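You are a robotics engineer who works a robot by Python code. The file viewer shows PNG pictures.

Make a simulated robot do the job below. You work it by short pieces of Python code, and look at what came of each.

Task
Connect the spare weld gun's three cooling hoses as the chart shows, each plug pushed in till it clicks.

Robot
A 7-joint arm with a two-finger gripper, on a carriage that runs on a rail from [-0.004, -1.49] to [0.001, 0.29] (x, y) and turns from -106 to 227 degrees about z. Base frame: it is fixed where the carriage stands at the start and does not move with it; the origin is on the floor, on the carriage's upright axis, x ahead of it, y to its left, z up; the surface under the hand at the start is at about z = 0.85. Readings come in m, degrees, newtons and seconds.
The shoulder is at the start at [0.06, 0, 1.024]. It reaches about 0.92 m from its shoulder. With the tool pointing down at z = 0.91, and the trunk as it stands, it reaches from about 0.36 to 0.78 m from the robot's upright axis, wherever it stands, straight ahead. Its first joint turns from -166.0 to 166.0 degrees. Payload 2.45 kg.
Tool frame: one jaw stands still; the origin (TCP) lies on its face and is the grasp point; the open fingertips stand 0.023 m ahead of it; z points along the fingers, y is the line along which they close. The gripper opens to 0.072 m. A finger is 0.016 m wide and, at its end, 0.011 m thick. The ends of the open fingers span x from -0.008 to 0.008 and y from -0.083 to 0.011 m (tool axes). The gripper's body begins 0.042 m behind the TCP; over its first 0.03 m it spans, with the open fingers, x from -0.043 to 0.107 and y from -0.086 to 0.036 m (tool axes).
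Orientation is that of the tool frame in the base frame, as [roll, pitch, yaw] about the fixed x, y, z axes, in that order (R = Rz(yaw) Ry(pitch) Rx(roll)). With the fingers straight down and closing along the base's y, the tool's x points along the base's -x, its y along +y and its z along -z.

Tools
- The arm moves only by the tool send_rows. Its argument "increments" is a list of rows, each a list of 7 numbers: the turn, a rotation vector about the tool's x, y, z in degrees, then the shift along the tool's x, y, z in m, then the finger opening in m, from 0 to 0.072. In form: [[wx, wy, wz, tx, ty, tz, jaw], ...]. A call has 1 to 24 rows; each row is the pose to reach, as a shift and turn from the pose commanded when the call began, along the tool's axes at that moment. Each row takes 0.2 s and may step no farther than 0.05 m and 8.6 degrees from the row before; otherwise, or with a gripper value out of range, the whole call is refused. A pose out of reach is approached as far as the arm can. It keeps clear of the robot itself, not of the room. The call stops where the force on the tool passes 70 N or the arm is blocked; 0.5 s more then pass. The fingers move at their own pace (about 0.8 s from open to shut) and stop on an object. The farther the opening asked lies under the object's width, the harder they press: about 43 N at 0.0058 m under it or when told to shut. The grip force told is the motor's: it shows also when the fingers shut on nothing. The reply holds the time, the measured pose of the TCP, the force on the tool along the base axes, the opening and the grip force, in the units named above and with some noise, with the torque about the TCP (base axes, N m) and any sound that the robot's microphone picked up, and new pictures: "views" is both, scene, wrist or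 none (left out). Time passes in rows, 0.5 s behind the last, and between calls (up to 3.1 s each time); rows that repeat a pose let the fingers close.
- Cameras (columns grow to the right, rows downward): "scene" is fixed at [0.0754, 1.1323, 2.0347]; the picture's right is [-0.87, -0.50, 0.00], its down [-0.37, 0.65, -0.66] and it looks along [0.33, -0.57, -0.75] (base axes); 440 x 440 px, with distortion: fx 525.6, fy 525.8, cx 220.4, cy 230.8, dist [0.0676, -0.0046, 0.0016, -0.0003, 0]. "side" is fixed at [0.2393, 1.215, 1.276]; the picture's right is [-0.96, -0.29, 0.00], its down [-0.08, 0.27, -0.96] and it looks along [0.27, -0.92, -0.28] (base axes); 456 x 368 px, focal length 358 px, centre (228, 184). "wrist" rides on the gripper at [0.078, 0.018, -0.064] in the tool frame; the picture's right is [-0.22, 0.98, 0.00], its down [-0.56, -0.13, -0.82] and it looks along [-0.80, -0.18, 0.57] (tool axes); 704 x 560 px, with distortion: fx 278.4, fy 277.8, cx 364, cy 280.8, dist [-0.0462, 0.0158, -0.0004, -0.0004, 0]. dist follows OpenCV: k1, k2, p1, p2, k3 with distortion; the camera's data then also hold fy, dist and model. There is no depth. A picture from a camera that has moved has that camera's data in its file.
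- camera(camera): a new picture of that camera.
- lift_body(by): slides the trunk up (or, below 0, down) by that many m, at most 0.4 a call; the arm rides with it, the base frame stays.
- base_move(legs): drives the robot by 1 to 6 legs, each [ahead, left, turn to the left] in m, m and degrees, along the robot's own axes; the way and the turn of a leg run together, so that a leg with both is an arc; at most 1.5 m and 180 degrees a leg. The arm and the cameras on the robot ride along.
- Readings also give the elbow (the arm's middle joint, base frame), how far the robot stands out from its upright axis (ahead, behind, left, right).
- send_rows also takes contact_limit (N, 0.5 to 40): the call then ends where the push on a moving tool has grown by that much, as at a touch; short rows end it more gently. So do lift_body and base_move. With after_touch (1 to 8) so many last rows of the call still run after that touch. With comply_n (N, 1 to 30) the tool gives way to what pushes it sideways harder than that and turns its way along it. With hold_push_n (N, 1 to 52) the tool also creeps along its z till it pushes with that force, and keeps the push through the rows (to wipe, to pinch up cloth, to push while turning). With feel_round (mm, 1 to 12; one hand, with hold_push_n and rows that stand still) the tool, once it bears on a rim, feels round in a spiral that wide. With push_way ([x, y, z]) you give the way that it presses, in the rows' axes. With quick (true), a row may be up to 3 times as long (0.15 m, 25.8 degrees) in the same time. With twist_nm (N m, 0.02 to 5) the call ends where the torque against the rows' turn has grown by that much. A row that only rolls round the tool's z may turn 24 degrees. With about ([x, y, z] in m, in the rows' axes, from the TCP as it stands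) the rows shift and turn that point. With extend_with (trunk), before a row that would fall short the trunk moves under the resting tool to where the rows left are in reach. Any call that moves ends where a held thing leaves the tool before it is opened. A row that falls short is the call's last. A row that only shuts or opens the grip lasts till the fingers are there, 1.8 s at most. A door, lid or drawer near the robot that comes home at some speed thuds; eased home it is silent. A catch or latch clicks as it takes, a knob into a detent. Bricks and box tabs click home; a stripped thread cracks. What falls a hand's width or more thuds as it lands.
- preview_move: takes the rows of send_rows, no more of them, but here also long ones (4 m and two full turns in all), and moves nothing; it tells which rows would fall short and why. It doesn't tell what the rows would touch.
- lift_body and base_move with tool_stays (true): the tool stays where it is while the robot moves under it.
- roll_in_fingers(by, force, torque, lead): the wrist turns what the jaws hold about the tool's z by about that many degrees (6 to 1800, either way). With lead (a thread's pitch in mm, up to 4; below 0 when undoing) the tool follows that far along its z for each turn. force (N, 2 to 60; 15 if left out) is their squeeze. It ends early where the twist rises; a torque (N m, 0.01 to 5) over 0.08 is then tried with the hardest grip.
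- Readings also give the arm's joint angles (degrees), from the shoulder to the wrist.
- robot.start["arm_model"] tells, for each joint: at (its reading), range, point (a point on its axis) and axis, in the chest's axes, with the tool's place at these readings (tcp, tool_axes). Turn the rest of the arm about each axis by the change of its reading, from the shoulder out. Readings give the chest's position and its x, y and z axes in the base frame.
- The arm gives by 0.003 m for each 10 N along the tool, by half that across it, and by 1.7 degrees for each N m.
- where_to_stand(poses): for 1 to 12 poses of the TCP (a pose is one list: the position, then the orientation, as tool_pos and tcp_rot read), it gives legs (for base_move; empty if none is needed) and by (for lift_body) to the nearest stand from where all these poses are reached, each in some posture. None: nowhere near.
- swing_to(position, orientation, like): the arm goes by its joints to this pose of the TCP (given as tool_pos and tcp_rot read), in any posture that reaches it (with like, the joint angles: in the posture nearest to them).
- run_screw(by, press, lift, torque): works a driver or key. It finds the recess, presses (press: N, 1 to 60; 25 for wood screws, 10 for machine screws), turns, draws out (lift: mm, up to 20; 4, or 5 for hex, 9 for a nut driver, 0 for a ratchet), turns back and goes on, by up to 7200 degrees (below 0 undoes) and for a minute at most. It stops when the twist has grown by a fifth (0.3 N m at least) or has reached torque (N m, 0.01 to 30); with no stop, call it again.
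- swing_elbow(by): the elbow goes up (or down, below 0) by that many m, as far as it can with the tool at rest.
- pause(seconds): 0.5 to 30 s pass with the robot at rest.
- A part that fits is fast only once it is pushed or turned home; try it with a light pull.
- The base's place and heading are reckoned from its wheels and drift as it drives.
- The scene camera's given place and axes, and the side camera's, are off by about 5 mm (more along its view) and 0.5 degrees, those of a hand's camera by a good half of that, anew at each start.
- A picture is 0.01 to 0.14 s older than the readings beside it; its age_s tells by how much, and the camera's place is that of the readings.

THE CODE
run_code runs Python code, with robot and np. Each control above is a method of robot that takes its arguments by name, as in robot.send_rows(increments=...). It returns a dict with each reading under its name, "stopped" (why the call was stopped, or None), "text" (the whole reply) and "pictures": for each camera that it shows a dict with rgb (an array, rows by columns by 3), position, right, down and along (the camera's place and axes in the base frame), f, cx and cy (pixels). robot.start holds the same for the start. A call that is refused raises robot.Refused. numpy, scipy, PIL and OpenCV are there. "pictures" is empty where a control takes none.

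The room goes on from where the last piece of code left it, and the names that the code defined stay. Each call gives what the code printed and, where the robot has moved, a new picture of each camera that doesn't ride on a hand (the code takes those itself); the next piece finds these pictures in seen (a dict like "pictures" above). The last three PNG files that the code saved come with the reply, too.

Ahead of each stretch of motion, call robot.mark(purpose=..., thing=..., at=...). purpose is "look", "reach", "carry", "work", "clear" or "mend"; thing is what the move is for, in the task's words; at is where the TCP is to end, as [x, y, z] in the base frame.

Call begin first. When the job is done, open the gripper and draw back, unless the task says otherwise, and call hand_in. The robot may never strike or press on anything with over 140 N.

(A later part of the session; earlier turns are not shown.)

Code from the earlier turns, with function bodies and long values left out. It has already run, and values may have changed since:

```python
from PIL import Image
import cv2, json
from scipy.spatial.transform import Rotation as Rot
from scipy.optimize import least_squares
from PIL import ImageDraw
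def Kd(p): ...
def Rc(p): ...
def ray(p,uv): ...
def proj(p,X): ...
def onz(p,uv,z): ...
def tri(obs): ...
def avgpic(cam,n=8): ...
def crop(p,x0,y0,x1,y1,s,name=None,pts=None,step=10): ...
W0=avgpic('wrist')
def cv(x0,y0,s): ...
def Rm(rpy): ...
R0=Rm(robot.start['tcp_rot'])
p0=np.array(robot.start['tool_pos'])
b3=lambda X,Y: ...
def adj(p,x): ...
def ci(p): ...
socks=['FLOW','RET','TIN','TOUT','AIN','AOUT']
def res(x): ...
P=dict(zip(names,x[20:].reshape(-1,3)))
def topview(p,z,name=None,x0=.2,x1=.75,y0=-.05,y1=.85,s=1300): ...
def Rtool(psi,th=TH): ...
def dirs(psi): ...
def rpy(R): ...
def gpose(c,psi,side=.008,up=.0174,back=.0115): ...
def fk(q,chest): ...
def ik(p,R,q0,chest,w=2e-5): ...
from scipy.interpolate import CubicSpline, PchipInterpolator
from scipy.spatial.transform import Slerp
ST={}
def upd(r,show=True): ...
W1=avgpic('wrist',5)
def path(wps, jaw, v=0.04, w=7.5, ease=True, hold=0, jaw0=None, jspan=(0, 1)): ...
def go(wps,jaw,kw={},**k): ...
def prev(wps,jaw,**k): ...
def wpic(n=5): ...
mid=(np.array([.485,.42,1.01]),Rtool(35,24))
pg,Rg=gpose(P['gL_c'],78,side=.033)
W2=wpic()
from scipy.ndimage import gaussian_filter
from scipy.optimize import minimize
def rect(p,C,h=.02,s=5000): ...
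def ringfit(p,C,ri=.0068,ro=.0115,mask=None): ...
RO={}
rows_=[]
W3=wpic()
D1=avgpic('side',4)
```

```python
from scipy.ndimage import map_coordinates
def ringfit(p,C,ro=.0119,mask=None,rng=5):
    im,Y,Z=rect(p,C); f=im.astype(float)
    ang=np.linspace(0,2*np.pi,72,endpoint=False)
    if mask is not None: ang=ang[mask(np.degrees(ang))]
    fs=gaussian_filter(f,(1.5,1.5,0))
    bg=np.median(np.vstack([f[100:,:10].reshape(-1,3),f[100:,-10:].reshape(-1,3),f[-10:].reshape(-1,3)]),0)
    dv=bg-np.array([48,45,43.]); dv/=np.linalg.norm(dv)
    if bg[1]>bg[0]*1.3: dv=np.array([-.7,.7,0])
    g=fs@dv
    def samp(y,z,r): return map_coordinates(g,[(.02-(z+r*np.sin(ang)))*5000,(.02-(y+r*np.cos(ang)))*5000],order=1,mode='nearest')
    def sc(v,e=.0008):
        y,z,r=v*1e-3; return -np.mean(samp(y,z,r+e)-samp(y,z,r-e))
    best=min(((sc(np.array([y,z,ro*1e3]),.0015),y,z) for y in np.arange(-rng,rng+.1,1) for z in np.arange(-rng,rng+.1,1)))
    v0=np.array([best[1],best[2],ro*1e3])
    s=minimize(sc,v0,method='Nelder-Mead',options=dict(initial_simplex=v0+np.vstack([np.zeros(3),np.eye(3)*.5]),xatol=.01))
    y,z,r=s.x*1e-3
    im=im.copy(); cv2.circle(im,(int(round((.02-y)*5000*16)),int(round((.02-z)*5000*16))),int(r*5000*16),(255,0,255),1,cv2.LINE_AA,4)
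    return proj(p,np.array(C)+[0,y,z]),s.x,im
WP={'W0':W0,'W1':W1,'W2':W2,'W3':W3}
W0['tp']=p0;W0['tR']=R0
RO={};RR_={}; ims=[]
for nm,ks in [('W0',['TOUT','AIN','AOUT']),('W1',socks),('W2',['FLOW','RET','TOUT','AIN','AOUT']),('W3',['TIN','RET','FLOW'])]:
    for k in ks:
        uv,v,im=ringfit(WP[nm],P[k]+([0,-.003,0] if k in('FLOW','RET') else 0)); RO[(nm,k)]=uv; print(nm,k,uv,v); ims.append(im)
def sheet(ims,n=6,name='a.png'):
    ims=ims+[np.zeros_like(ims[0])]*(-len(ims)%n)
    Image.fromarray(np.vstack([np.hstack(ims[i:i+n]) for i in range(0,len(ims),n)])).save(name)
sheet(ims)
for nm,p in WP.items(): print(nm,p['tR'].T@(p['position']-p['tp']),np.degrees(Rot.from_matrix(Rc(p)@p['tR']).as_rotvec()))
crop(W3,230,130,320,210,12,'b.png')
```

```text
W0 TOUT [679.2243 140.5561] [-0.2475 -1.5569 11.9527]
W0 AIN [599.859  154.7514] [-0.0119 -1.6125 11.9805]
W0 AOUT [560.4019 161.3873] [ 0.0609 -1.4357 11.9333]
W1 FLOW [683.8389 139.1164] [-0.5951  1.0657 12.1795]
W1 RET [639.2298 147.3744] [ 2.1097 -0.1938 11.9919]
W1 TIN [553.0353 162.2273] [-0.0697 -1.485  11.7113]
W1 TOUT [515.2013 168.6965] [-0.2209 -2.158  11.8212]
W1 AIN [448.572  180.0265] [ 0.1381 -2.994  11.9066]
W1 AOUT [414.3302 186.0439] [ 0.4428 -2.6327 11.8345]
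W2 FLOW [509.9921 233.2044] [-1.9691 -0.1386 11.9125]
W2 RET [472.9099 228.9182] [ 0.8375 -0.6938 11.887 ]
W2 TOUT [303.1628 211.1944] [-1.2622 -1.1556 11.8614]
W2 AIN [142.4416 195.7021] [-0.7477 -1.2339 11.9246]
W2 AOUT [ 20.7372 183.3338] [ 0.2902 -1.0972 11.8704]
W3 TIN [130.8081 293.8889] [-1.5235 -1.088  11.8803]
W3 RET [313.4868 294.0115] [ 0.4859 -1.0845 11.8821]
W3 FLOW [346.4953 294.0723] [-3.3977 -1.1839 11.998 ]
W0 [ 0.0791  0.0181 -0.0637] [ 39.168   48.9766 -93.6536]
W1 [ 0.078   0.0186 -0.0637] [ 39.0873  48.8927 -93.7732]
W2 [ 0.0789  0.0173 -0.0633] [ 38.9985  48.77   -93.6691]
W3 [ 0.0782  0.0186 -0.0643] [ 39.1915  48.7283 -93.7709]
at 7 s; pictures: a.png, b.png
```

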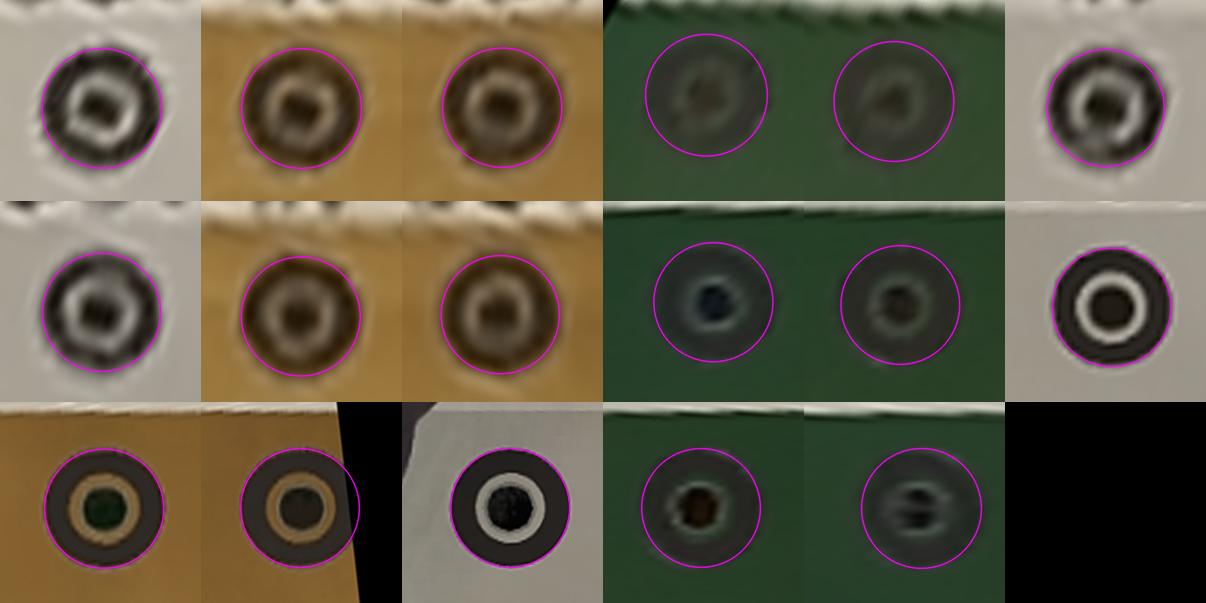

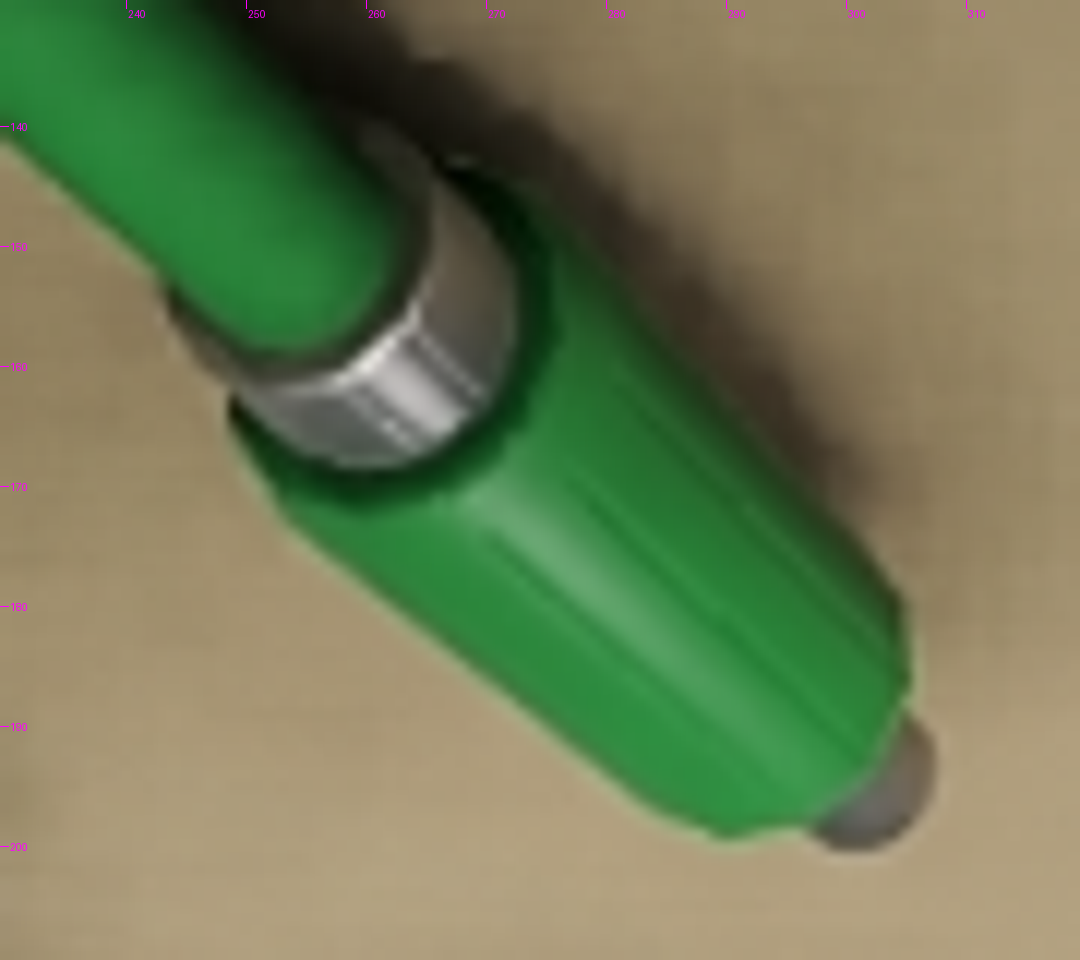

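```python
def circ(c,d,r,n=72):
    a=np.cross(d,[0,0,1.]);a/=np.linalg.norm(a);b=np.cross(d,a);t=np.linspace(0,2*np.pi,n,endpoint=False)
    return c+r*(np.outer(np.cos(t),a)+np.outer(np.sin(t),b))
from scipy.spatial import ConvexHull
def hulld(U,pts):
    h=ConvexHull(U); return (np.atleast_2d(pts)@h.equations[:,:2].T+h.equations[:,2]).max(1)
def wadj(p,m,e=np.zeros(6)):
    R=p['tR']; return adj(p,np.r_[R@m[:3]+e[:3],R@m[3:6]+e[3:6]])
c3=cv(230,130,12);c2=cv(385,115,12);c1=cv(545,95,12)
sil={'W3':dict(body=[c3(*q) for q in [(232,425),(285,515),(400,612),(520,705),(640,800),(730,838),(790,828),(870,765),(910,680),(903,605),(800,482),(700,372),(600,262),(520,192),(460,168)]],
               tip=[c3(*q) for q in [(825,842),(865,851),(915,820),(936,765),(925,728)]],
               rear=[c3(*q) for q in [(280,485),(360,512),(450,490),(520,425),(555,330),(540,240)]]),
     'W2':dict(body=[c2(*q) for q in [(262,402),(330,442),(430,485),(520,528),(560,530),(595,505),(638,420),(632,365),(560,320),(460,270),(370,226)]],
               tip=[c2(*q) for q in [(625,520),(660,528),(695,503),(705,470),(690,432)]],
               rear=[c2(*q) for q in [(280,397),(330,360),(360,300),(362,250)]]),
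     'W1':dict(body=[c1(*q) for q in [(240,294),(330,296),(415,296),(445,275),(470,215),(455,182),(360,180),(270,179)]],
               tip=[c1(*q) for q in [(490,264),(520,255),(534,228),(500,206)]],
               rear=[c1(*q) for q in [(245,275),(264,225)]])}
def axis(psi,pit=0):
    s,t=np.radians(psi),np.radians(pit); return np.array([np.cos(s)*np.cos(t),np.sin(s)*np.cos(t),np.sin(t)])
def plugres(p,S,c,d,dims,sig=.35):
    Lb,rb,Lt,rt=dims; r=[]
    A=proj(p,circ(c-d*Lb/2,d,rb));B=proj(p,circ(c+d*Lb/2,d,rb))
    if 'body' in S: r+=list(hulld(np.vstack([A,B]),S['body'])/sig)
    if 'rear' in S: r+=list(hulld(A,S['rear'])/sig)
    if 'tip' in S: r+=list(hulld(np.vstack([proj(p,circ(c+d*Lb/2,d,rt)),proj(p,circ(c+d*(Lb/2+Lt),d,rt))]),S['tip'])/sig)
    return r
def ba():
    wn=list(WP)
    def un(x):
        return x[:6],x[6:24].reshape(6,3),x[24:27],x[27:29],x[29:33],x[33:].reshape(-1,6)
    def res(x):
        m,Sx,c,an,dims,E=un(x); cs={n:wadj(WP[n],m,e) for n,e in zip(wn,E)}; r=[]
        for (n,k),uv in RO.items(): r+=list((proj(cs[n],Sx[socks.index(k)])-uv)/.2)
        for n,S in sil.items(): r+=plugres(cs[n],S,c,axis(*an),dims)
        r+=list(m[:3]/.003)+list(m[3:]/.3)+[an[1]/1.]
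        for n,e in zip(wn,E): r+=list(e[:3]/(.002 if n=='W0' else .0004))+list(e[3:]/(.15 if n=='W0' else .07))
        r+=list((Sx[:,2]-Sx[:,2].mean())/.0003)
        for i,j in [(0,1),(2,3),(4,5)]: r+=[(Sx[i,0]-Sx[j,0])/.0004,(Sx[i,1]-Sx[j,1]-.07)/.0004]
        r+=[(Sx[3,0]-Sx[4,0])/.0006]
        return np.array(r)
    x0=np.r_[np.zeros(6),np.ravel([P[k] for k in socks]),P['gL_c'],78,0,.032,.008,.013,.004,np.zeros(6*len(wn))]
    xs=np.r_[[.001]*3,[.1]*3,[.001]*21,1,1,[.001]*4,np.tile([.001]*3+[.1]*3,len(wn))]
    s=least_squares(lambda z:res(x0+z*xs),np.zeros(len(x0)),diff_step=None,jac='2-point',loss='soft_l1',f_scale=2)
    x=x0+s.x*xs; sd=np.sqrt(np.diag(np.linalg.inv(s.jac.T@s.jac)))*xs
    print('cost',s.cost,len(s.fun))
    for nm,a_,b_ in zip(['mount','sock','plug','ang','dims'],un(x),un(sd)): print(nm,a_,'\n +-',b_ if nm!='sock' else b_.max(0))
    print(un(x)[5])
    return un(x)
M,SX,cg,ang,dims,E=ba()
```

```text
cost 40.07909675716969 138
mount [-0.      0.0006 -0.0015  0.1867 -0.0485 -0.0115] 
 +- [0.0014 0.0012 0.0023 0.0968 0.1001 0.1415]
sock [[0.6459 0.7226 0.9126]
 [0.6458 0.6527 0.9125]
 [0.6455 0.503  0.9126]
 [0.6455 0.4332 0.9126]
 [0.6453 0.3033 0.9125]
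 [0.6453 0.2333 0.9125]] 
 +- [0.0013 0.0014 0.0026]
plug [0.5873 0.54   0.8577] 
 +- [0.0011 0.0013 0.0026]
ang [78.8687  1.1237] 
 +- [0.5449 0.619 ]
dims [0.0319 0.0076 0.0119 0.0039] 
 +- [0.0005 0.0001 0.0004 0.0001]
[[ 0.0001  0.0005  0.0001  0.0406 -0.0064 -0.0155]
 [ 0.0001 -0.0001  0.0001 -0.0178 -0.0344  0.0129]
 [-0.0001  0.      0.     -0.0048  0.0166 -0.0291]
 [ 0.      0.     -0.0001 -0.0166 -0.0014  0.0198]]
at 7 s; pictures: none, as the robot has not moved
```

```python
SK=dict(zip(socks,SX)); DIM=np.array([.032,.0076,.012,.0039])
pg,Rg=gpose(cg,79,side=.030,up=.0175,back=.0115)
print(pg)
robot.mark(purpose='reach',thing='green hose, left plug',at=list(pg))
r=go([(pg+[0,-.002,.012],Rg),(pg,Rg)],.054,v=.015,kw=dict(contact_limit=5))
if not r['stopped']:
    r=upd(robot.send_rows(increments=[[0,0,0,0,0,0,j] for j in (.04,.026,.0)]))
W4=wpic(); crop(W4,200,130,480,400,4,'a.png',step=20)
D1=avgpic('side',4); crop(D1,120,200,230,300,8,'b.png')
```

```text
[0.5557 0.5344 0.8752]
4 rows
t: 8.9
tool_pos: [0.5557, 0.5334, 0.8759]
tcp_rot: [-180.0, 30.2, -100.8]
ft_force: [-0.6, 0.1, 0.7]
torque: [0.0, 0.0, -0.01]
grip_width: 0.0538
grasp_force: 0.0
joint angles: [-18.3, 43.3, 0.4, 106.4, 54.0, 33.9, -125.0]
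elbow: [0.3529, 0.3819, 1.2915]
joints allow a turn about the tool's z of: [320.0, -150.0]
trunk travel left (down, up): [-0.507, 0.083]
robot x, y, heading: [0.0007, 0.2845, -0.0]
stands out: [0.63, 0.228, 0.27, 1.986]
chest position: [0.0008, 0.2864, 1.0249]
chest axes: [[1.0, -0.0016, 0.0], [0.0016, 1.0, 0.0001], [0.0, -0.0001, 1.0]]
t: 10.5
tool_pos: [0.5557, 0.5333, 0.8758]
tcp_rot: [180.0, 30.2, -100.8]
ft_force: [0.3, 0.6, 0.1]
mean force: [-0.22, -0.1, 0.16]
torque: [-0.01, -0.02, 0.03]
grip_width: 0.0141
grasp_force: 42.4
joint angles: [-18.3, 43.3, 0.4, 106.4, 54.0, 33.9, -125.0]
elbow: [0.3529, 0.3819, 1.2915]
joints allow a turn about the tool's z of: [320.0, -150.0]
trunk travel left (down, up): [-0.507, 0.083]
robot x, y, heading: [0.0007, 0.2845, -0.0]
stands out: [0.63, 0.228, 0.27, 1.986]
chest position: [0.0008, 0.2864, 1.0249]
chest axes: [[1.0, -0.0016, 0.0], [0.0016, 1.0, 0.0], [0.0, 0.0, 1.0]]
at 11 s; pictures: scene, side, a.png, b.png
```

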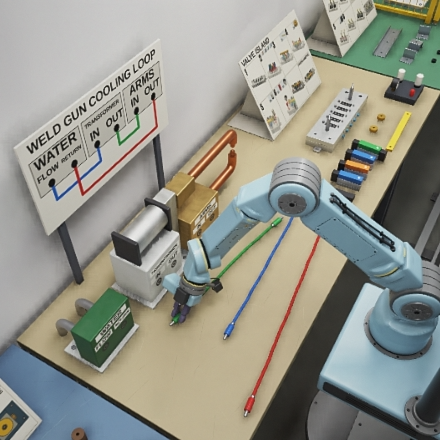

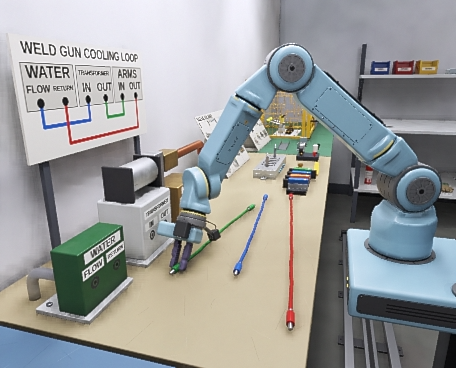

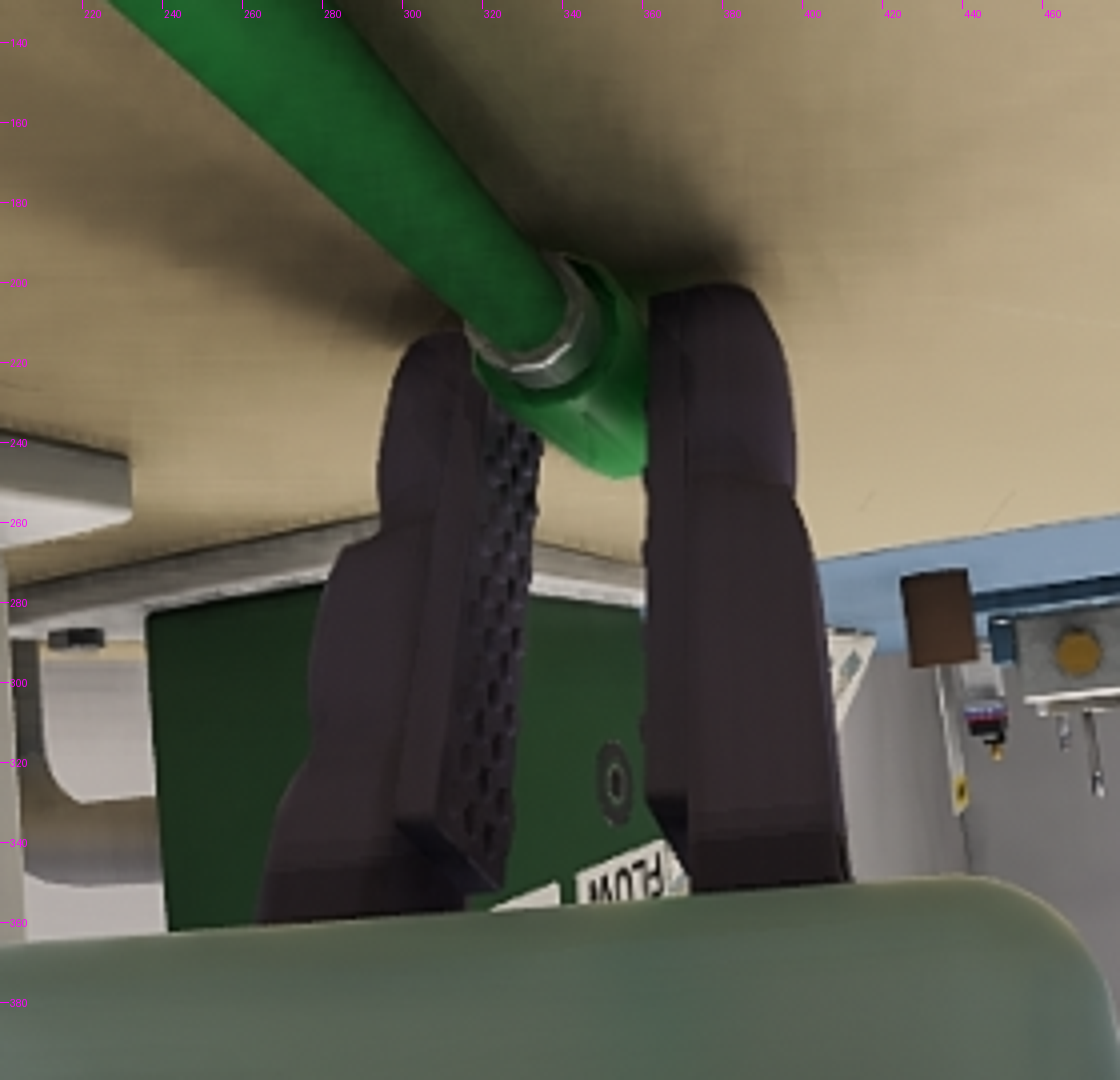

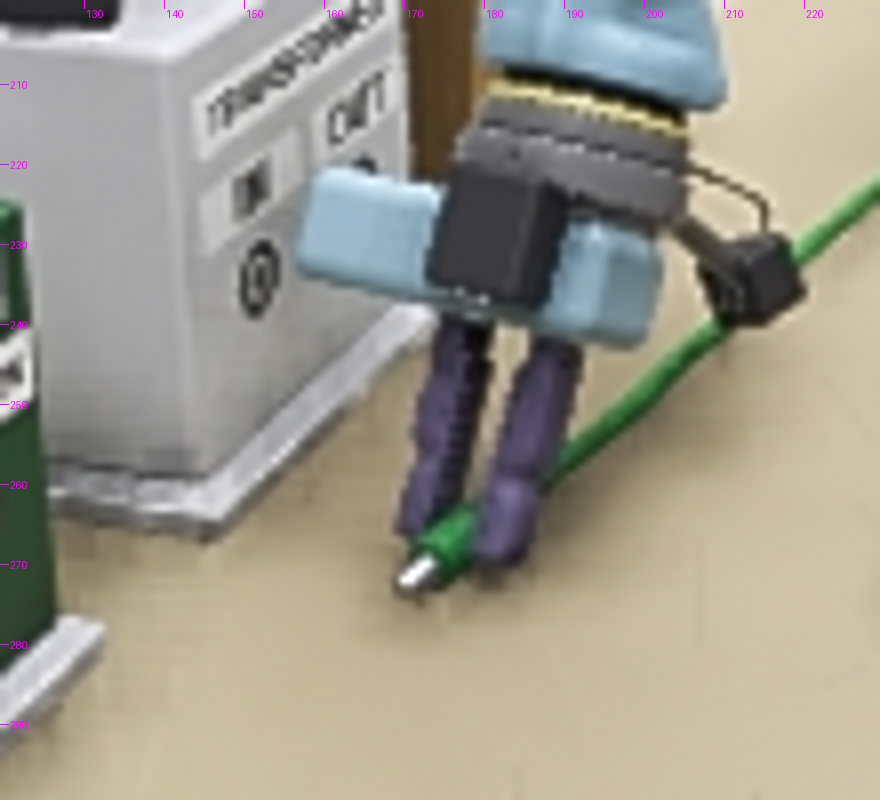

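```python
def wc(p): return wadj(p,M)
# camera in the tool frame (mean of the readings)
allW=[W0,W1,W2,W3,W4]
cpos=np.mean([p['tR'].T@(p['position']-p['tp']) for p in allW],0); cR=Rot.from_matrix([Rc(p)@p['tR'] for p in allW]).mean().as_matrix()
print(cpos)
def tcam(p):
    q=dict(p); q['position']=cpos; q['right'],q['down'],q['along']=cR; return adj(q,M)
def toolpose(p):
    R=Rc(p).T@cR; return np.array(p['position'])-R@cpos,R
RT=Rtool(0)
def inhand(v):
    # v: plug centre (ahead, left, up from TCP in the level frame), yaw, pitch -> tool frame
    return RT.T@np.array(v[:3]),RT.T@axis(v[3],v[4])
def overlay(p,c,d,box,s,name=None,gain=1.5,extra=None):
    q=dict(p); q['rgb']=np.clip(255*(p['rgb']/255.)**(1/gain),0,255).astype(np.uint8)
    im=crop(q,*box,s); dr=ImageDraw.Draw(im); Lb,rb,Lt,rt=DIM
    for cc,r,col in [(c-d*Lb/2,rb,(255,0,255)),(c+d*Lb/2,rb,(255,255,0)),(c+d*(Lb/2+Lt),rt,(0,255,255))]+(extra or []):
        for u,v in proj(p,circ(cc,d,r,48)):
            X=(u-box[0]+.5)*s;Y=(v-box[1]+.5)*s; dr.ellipse([X-1,Y-1,X+1,Y+1],fill=col)
    if name: im.save(name)
    return im
v0=np.array([.0125,-.0072,-.018,0,0])
overlay(tcam(W4),*inhand(v0),(300,180,380,260),12,'a.png')
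print(toolpose(W4)[0],rpy(toolpose(W4)[1]))
```

```text
[ 0.0783  0.0183 -0.0636]
[0.5554 0.5345 0.8758] [ 179.9591   30.1668 -100.7462]
at 11 s; pictures: a.png
```

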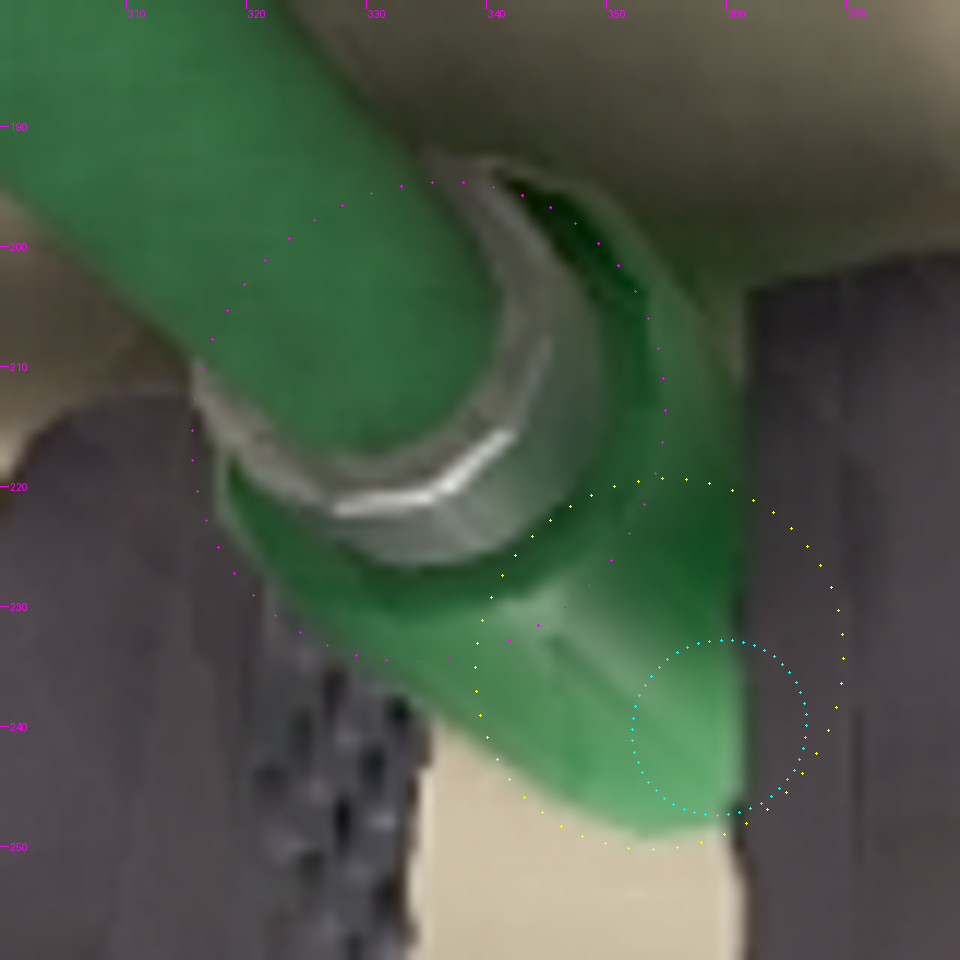

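```python
def sockpose(k,v,gap):
    # TCP pose that puts the plug tip gap m before socket k, plug along +x
    Rl=(Rot.from_euler('z',v[3],degrees=True)*Rot.from_euler('y',-v[4],degrees=True)).as_matrix()
    R=Rl.T@RT; c,d=inhand(v); tip=c+d*(DIM[0]/2+DIM[2])
    return SK[k]-[gap,0,0]-R@tip,R
v=np.array([.012,-.0067,-.0175,0,0])
pe,Re=sockpose('TOUT',v,.015); print(pe)
wps=[([.551,.527,.903],Rtool(73)),([.549,.478,.932],Rtool(38)),(pe,Re)]
prev(wps,0)
robot.mark(purpose='carry',thing='green hose, left plug to TRANSFORMER OUT',at=list(pe))
r=go(wps,0,v=.03,w=6.5,hold=1)
W5=wpic(); overlay(tcam(W5),*inhand(v),(300,180,400,280),10,'a.png')
D1=avgpic('side',4); crop(D1,130,180,290,280,7,'b.png')
```

```text
[0.5905 0.4399 0.9301]
12 every row is in reach
15 rows
t: 13.9
tool_pos: [0.5891, 0.4416, 0.9288]
tcp_rot: [-179.4, 30.0, -179.7]
ft_force: [-0.7, -0.9, -0.4]
torque: [0.0, -0.01, 0.03]
grip_width: 0.0141
grasp_force: 43.0
joint angles: [-47.8, 39.7, -38.4, 113.5, 67.3, 14.7, -48.9]
elbow: [0.2691, 0.4788, 1.3155]
joints allow a turn about the tool's z of: [240.0, -260.0]
trunk travel left (down, up): [-0.507, 0.083]
robot x, y, heading: [0.0007, 0.2844, -0.0]
stands out: [0.607, 0.228, 0.266, 1.986]
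chest position: [0.0008, 0.2863, 1.0246]
chest axes: [[1.0, -0.0016, 0.0], [0.0016, 1.0, 0.0001], [0.0, -0.0001, 1.0]]
at 14 s; pictures: scene, side, a.png, b.png
```

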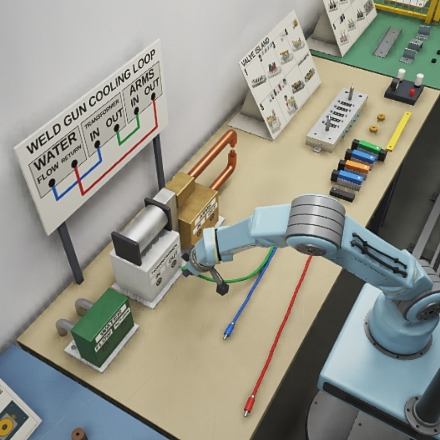

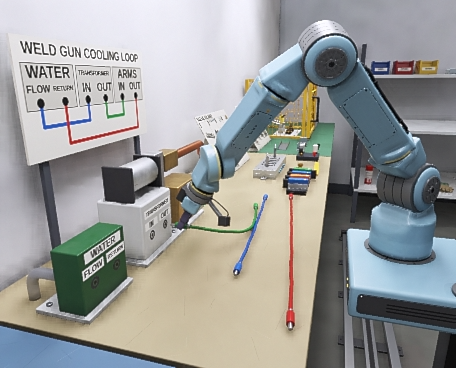

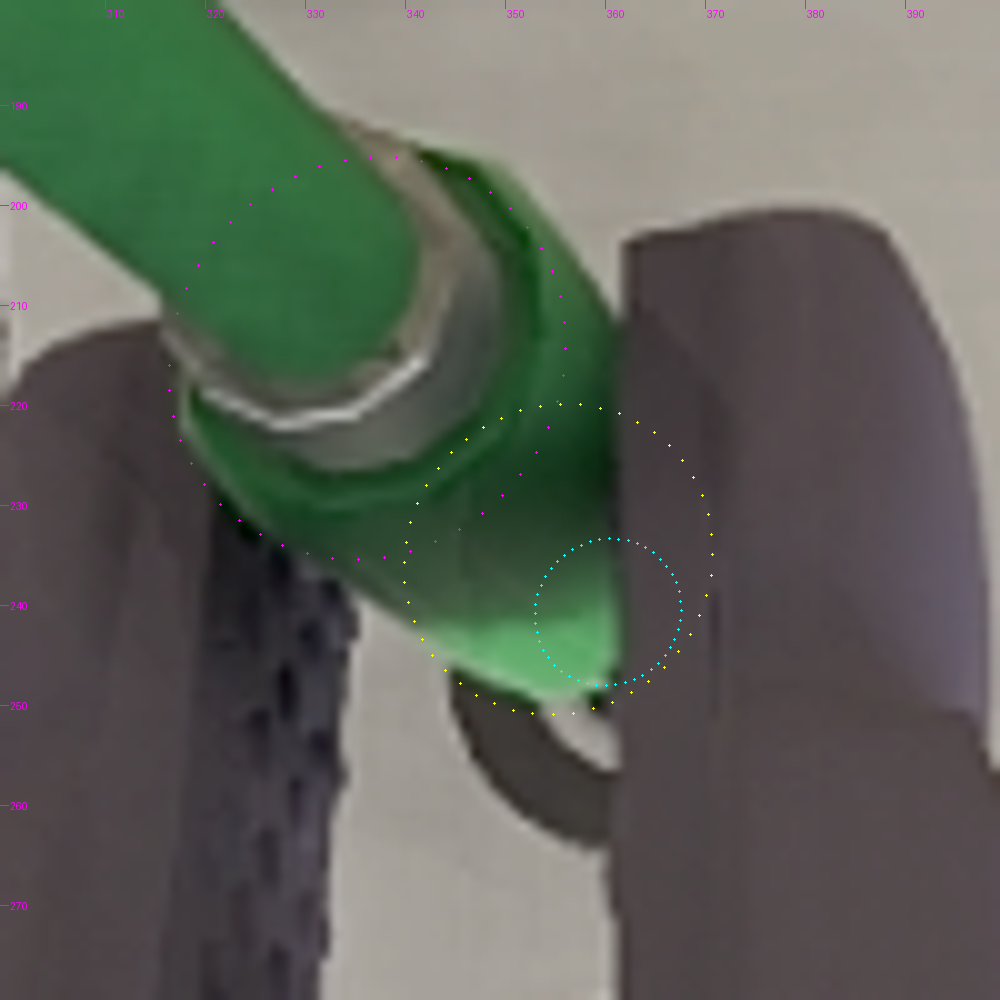

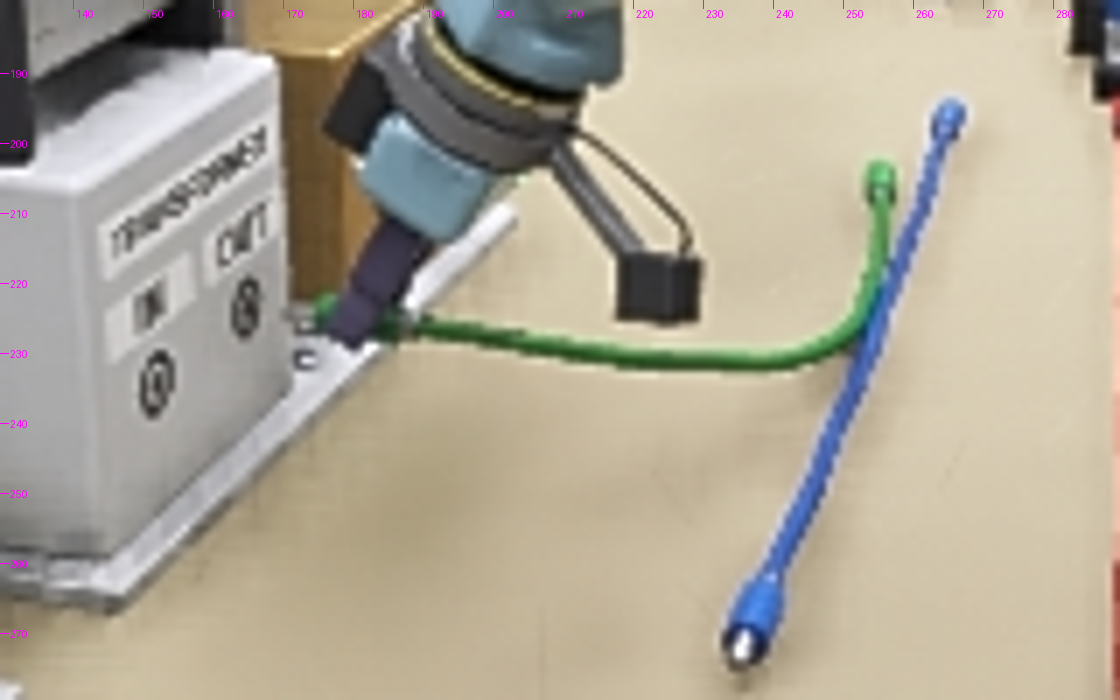

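```python
def edgepts(p,U,N,L=2.5,sign=None):
    f=gaussian_filter(p['rgb'].astype(float),(.5,.5,0)); t=np.arange(-L,L+.01,.1); out=[]
    for u,n in zip(U,N):
        tg=np.array([-n[1],n[0]]); pr=0
        for o in (-1,0,1):
            q=u+o*tg+np.outer(t,n); pr=pr+np.array([map_coordinates(f[...,k],[q[:,1],q[:,0]],order=3,prefilter=True,mode='nearest') for k in range(3)]).T/3
        g=np.linalg.norm(pr[10:]-pr[:-10],axis=1); i=g.argmax(); out.append((u+t[i+5]*n,g[i],0<i<len(g)-1))
    return out
def fithand(p,S,v0,sd=(.002,.0003,.002,.4,2.)):
    tc=tcam(p)
    f=lambda v:np.r_[plugres(tc,S,*inhand(v),DIM),(v-v0)/np.array(sd)]
    sc=np.array([.001,.001,.001,1,1]); s=least_squares(lambda z:f(v0+z*sc),np.zeros(5),diff_step=None,loss='soft_l1',f_scale=2)
    v=v0+s.x*sc; print('inhand',v*[1e3,1e3,1e3,1,1],'+-',np.sqrt(np.diag(np.linalg.inv(s.jac.T@s.jac))),'cost',s.cost); return v
def fitring(p,k,outer,inner=[]):
    w=wc(p)
    def f(z):
        C=SK[k]+[0,z[0]*1e-3,z[1]*1e-3]; r=list(hulld(proj(w,circ(C,np.array([1.,0,0]),.0119,144)),outer)/.3)
        if len(inner): r+=list(hulld(proj(w,circ(C,np.array([1.,0,0]),.0072,144)),inner)/.4)
        return np.r_[r,z/2]
    s=least_squares(f,np.zeros(2)); print('ring offset mm (y,z)',s.x,s.cost); return s.x*1e-3
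def tipnow(p,v):
    tp_,tR=toolpose(p); c,d=inhand(v); return tp_+tR@(c+d*(DIM[0]/2+DIM[2])),tR@d
c5=cv(300,180,10)
S5=dict(body=[c5(*q) for q in [(182,420),(192,460),(240,510),(300,552),(380,607),(450,660),(510,688),(560,700),(420,148),(470,155),(497,162),(540,212),(580,266),(612,312)]])
v=fithand(W5,S5,np.array([.012,-.0067,-.0175,0,0]))
o=fitring(W5,'TOUT',[c5(*q) for q in [(449,680),(455,730),(480,785),(530,828),(590,848)]],[c5(*q) for q in [(545,708),(570,745),(610,770)]])
print(tipnow(W5,v),SK['TOUT'],toolpose(W5)[0],rpy(toolpose(W5)[1]))
tp_,tR=toolpose(W5)
overlay(tcam(W5),*inhand(v),(300,180,400,280),10,'a.png',extra=[(tR.T@(SK['TOUT']-tp_),.0119,(255,0,0))])
crop(W5,0,0,704,560,2,'b.png',step=50)
```

```text
inhand [  9.5354  -5.7067 -17.3381  -0.1091  -1.2514] +- [0.5466 0.1885 0.2026 0.348  0.3978] cost 11.081651612114552
ring offset mm (y,z) [ 0.3646 -0.39  ] 8.931408590512344
(array([0.6259, 0.4357, 0.9132]), array([ 0.9997, -0.0004, -0.0235])) [0.6455 0.4332 0.9126] [0.5884 0.4416 0.9312] [-179.3949   29.9    -179.6014]
at 14 s; pictures: a.png, b.png
```

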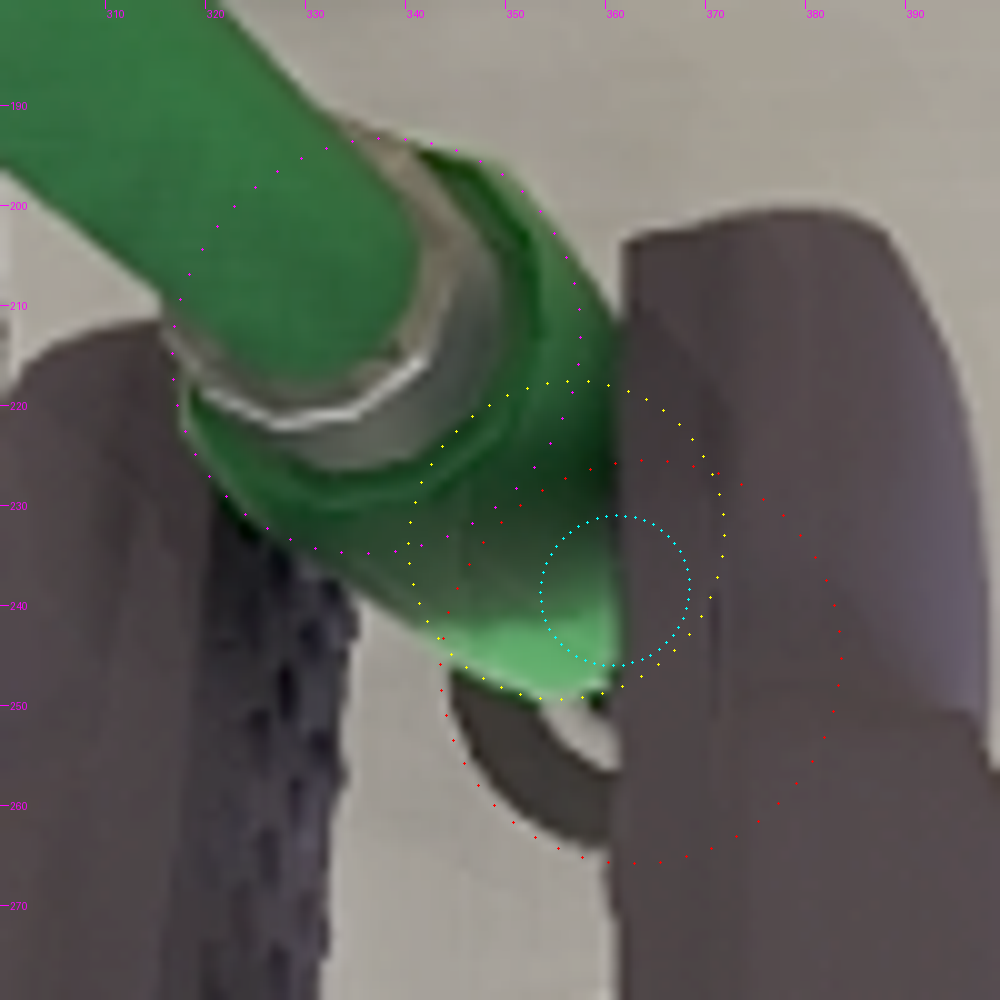

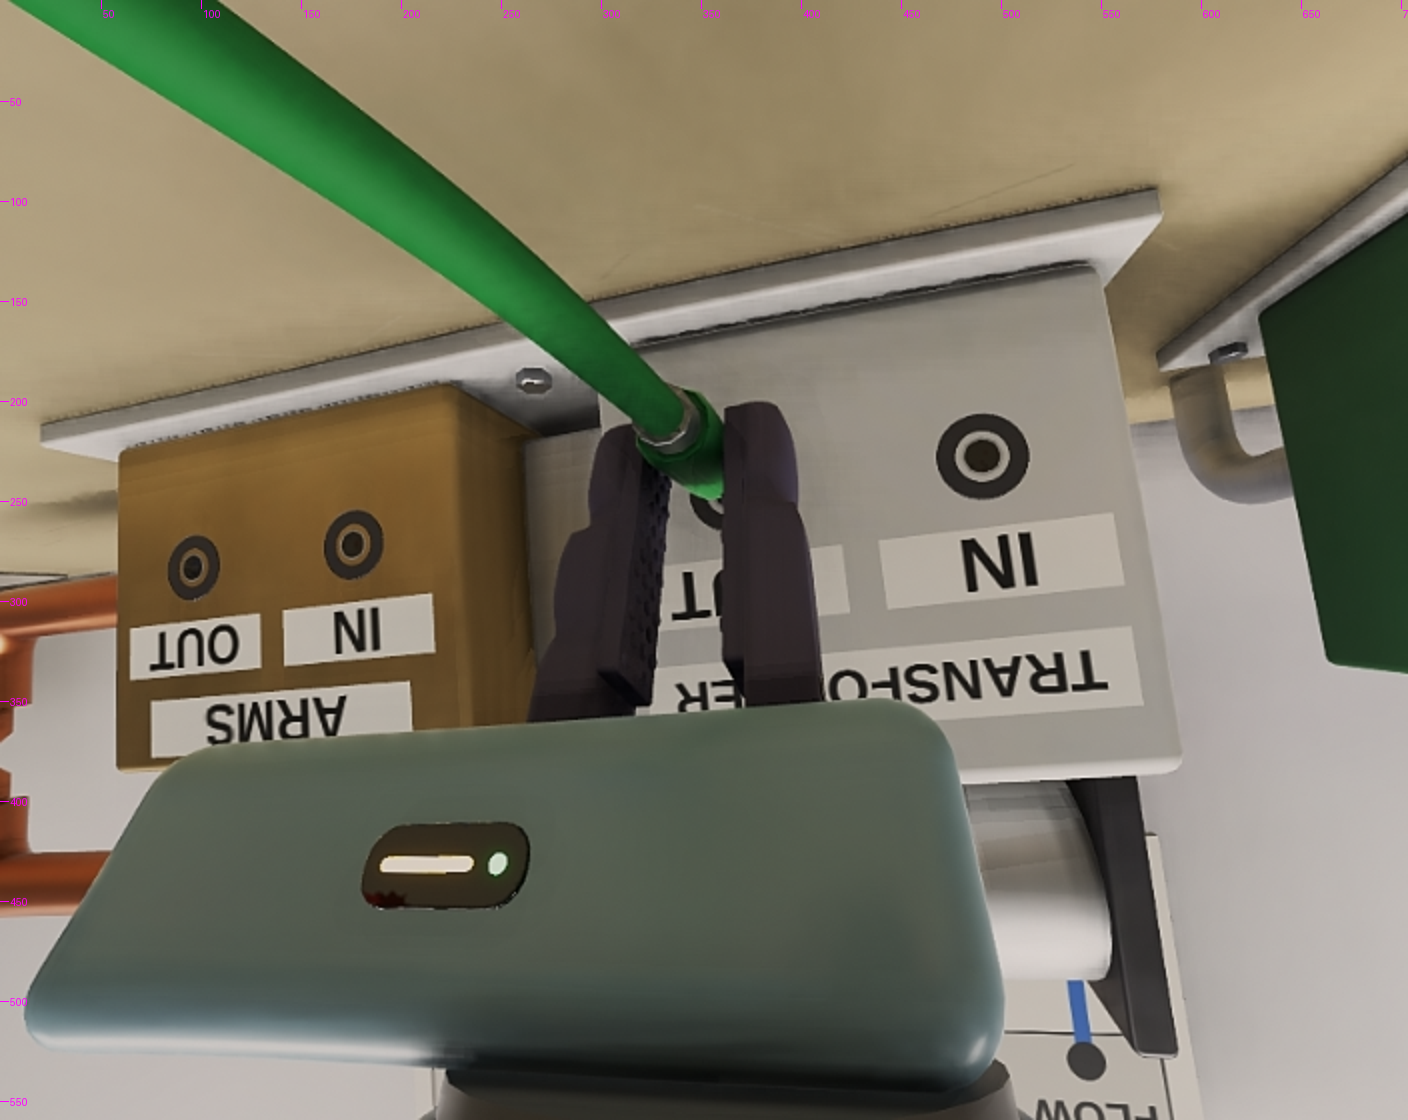

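```python
def rel(dw,jaw,n=1,rot=np.zeros(3),hold=0,**kw):
    t=ST['R'].T@np.array(dw,float); w=ST['R'].T@np.array(rot,float)
    rows=[[float(z) for z in list(w*(i+1)/n)+list(t*(i+1)/n)+[jaw]] for i in range(n)]
    return upd(robot.send_rows(increments=rows+[rows[-1]]*hold,**kw))
robot.mark(purpose='work',thing='green hose, left plug into TRANSFORMER OUT',at=[.619,.440,.929])
r=rel([.015,-.0006,-.0006],0,n=3,hold=1,contact_limit=5)
W6=wpic()
def ringsnow(p,ks,show=None):
    w=wc(p); out=[]
    for k in ks:
        uv,vv,im=ringfit(w,SK[k],rng=3); out.append((k,uv)); print(k,vv)
    return out
ringsnow(W6,['TIN','AIN','AOUT']); ringsnow(W5,['TIN','AIN','AOUT'])
tp_,tR=toolpose(W6); print(tipnow(W6,v),tp_,rpy(tR))
overlay(tcam(W6),*inhand(v),(300,180,400,280),10,'a.png',extra=[(tR.T@(SK['TOUT']-tp_),.0119,(255,0,0))])
D1=avgpic('side',6); crop(D1,150,205,200,240,20,'b.png',step=5)
```

```text
t: 15.2
tool_pos: [0.6044, 0.4409, 0.9287]
tcp_rot: [-179.4, 30.0, -179.6]
ft_force: [0.5, -0.4, 0.2]
torque: [0.0, -0.02, 0.04]
grip_width: 0.0141
grasp_force: 42.5
joint angles: [-47.5, 41.7, -39.7, 110.6, 64.8, 17.3, -47.3]
elbow: [0.2771, 0.4838, 1.3071]
joints allow a turn about the tool's z of: [240.0, -250.0]
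trunk travel left (down, up): [-0.507, 0.083]
robot x, y, heading: [0.0007, 0.2845, -0.0]
stands out: [0.622, 0.228, 0.273, 1.986]
chest position: [0.0008, 0.2864, 1.0246]
chest axes: [[1.0, -0.0016, 0.0], [0.0016, 1.0, 0.0], [0.0, 0.0, 1.0]]
TIN [ 0.7287 -0.8991 11.9434]
AIN [-0.6092 -1.0146 12.0458]
AOUT [-1.2954 -1.0387 12.1579]
TIN [ 1.1112 -0.3926 11.9622]
AIN [-0.2199 -0.1694 12.021 ]
AOUT [-0.7482 -0.1227 12.0941]
(array([0.641 , 0.4352, 0.9118]), array([ 0.9997,  0.0005, -0.0242])) [0.6035 0.441  0.9298] [-179.4624   29.8651 -179.5836]
at 15 s; pictures: scene, side, a.png, b.png
```

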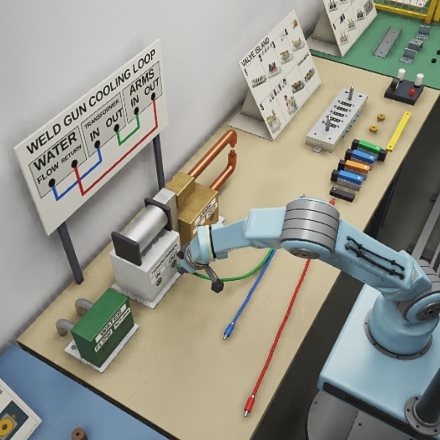

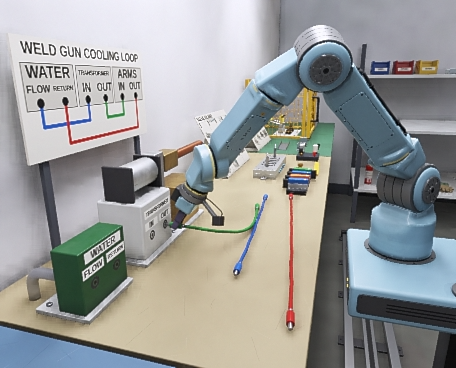

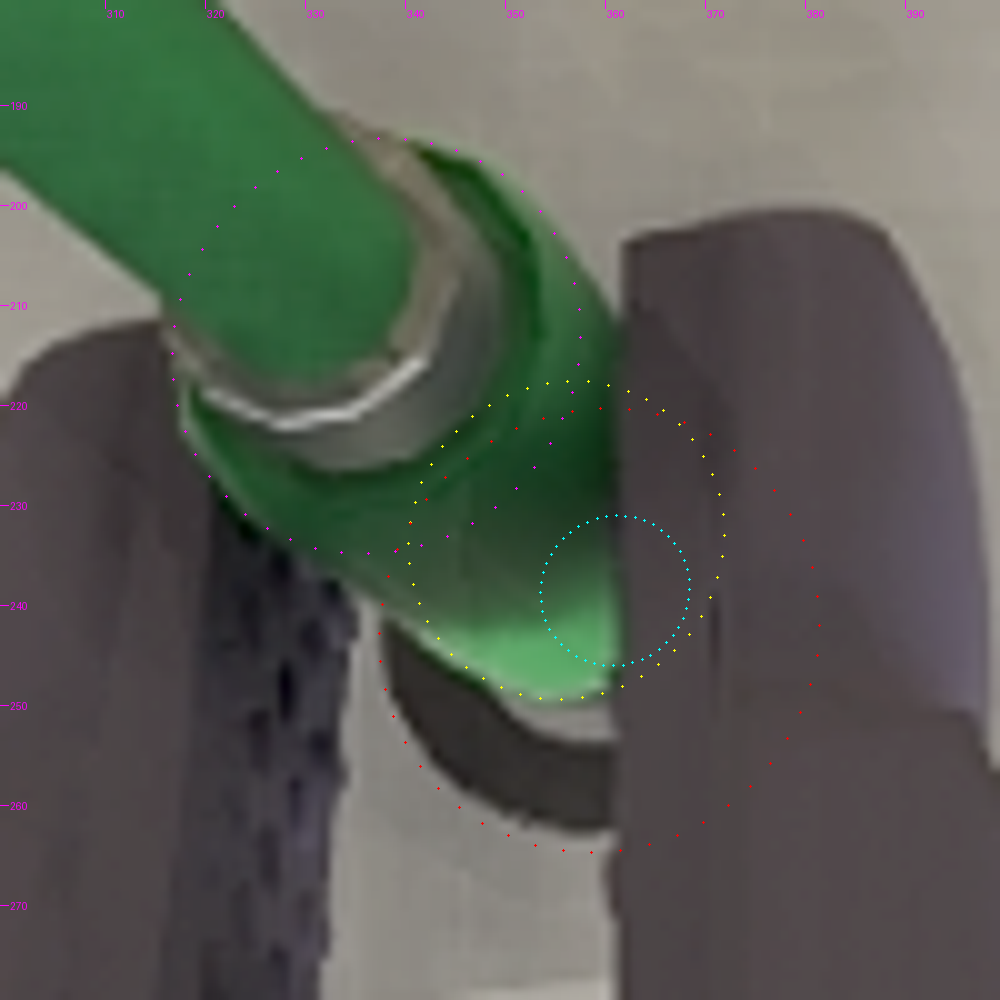

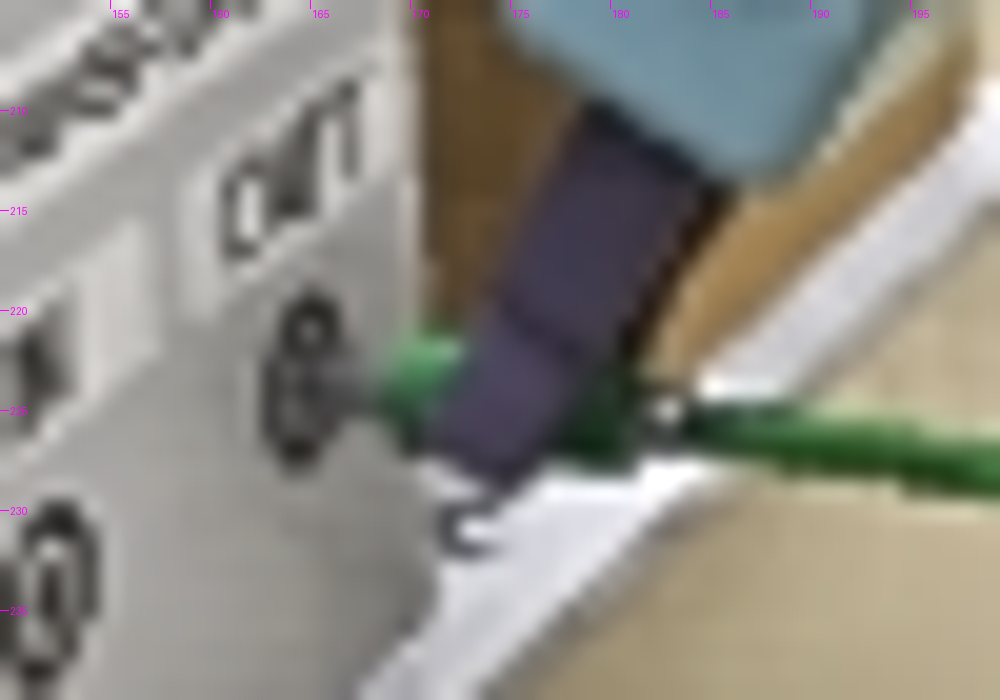

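```python
def rows_w(ds,jaw):
    return [[0,0,0]+[float(z) for z in ST['R'].T@np.array(d,float)]+[jaw] for d in ds]
ds=[[.001,-.0014,-.0002]]+[[x_,-.0014,-.0002] for x_ in (.004,.007,.010,.013,.016,.018)]
r=upd(robot.send_rows(increments=rows_w(ds,0),contact_limit=10))
W7=wpic(); tp_,tR=toolpose(W7); print(tipnow(W7,v),tp_,rpy(tR))
overlay(tcam(W7),*inhand(v),(300,180,400,280),10,'a.png',extra=[(tR.T@(SK['TOUT']-tp_),.0119,(255,0,0))])
D1=avgpic('side',6); crop(D1,150,205,200,240,20,'b.png',step=5)
```

```text
t: 17.1
tool_pos: [0.6165, 0.4395, 0.9293]
tcp_rot: [-179.6, 29.8, -179.7]
ft_force: [1.1, 0.6, -0.4]
torque: [0.04, -0.02, 0.04]
grip_width: 0.0141
grasp_force: 42.6
joint angles: [-47.0, 43.0, -40.8, 108.3, 62.4, 19.6, -45.9]
elbow: [0.2834, 0.4856, 1.3018]
joints allow a turn about the tool's z of: [240.0, -250.0]
trunk travel left (down, up): [-0.507, 0.083]
robot x, y, heading: [0.0007, 0.2845, -0.0]
stands out: [0.633, 0.228, 0.276, 1.986]
chest position: [0.0017, 0.2872, 1.0229]
chest axes: [[1.0, -0.0017, -0.0002], [0.0017, 1.0, 0.0], [0.0002, 0.0, 1.0]]
stopped in row 7: the force on the tool changed by as much as was asked; the commanded pose now lies on the row's line, as far along as the tool got
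(array([0.6518, 0.4334, 0.9128]), array([ 0.9996,  0.0004, -0.0284])) [0.6144 0.4392 0.931 ] [-179.4061   29.6241 -179.5576]
at 17 s; pictures: scene, side, a.png, b.png
```

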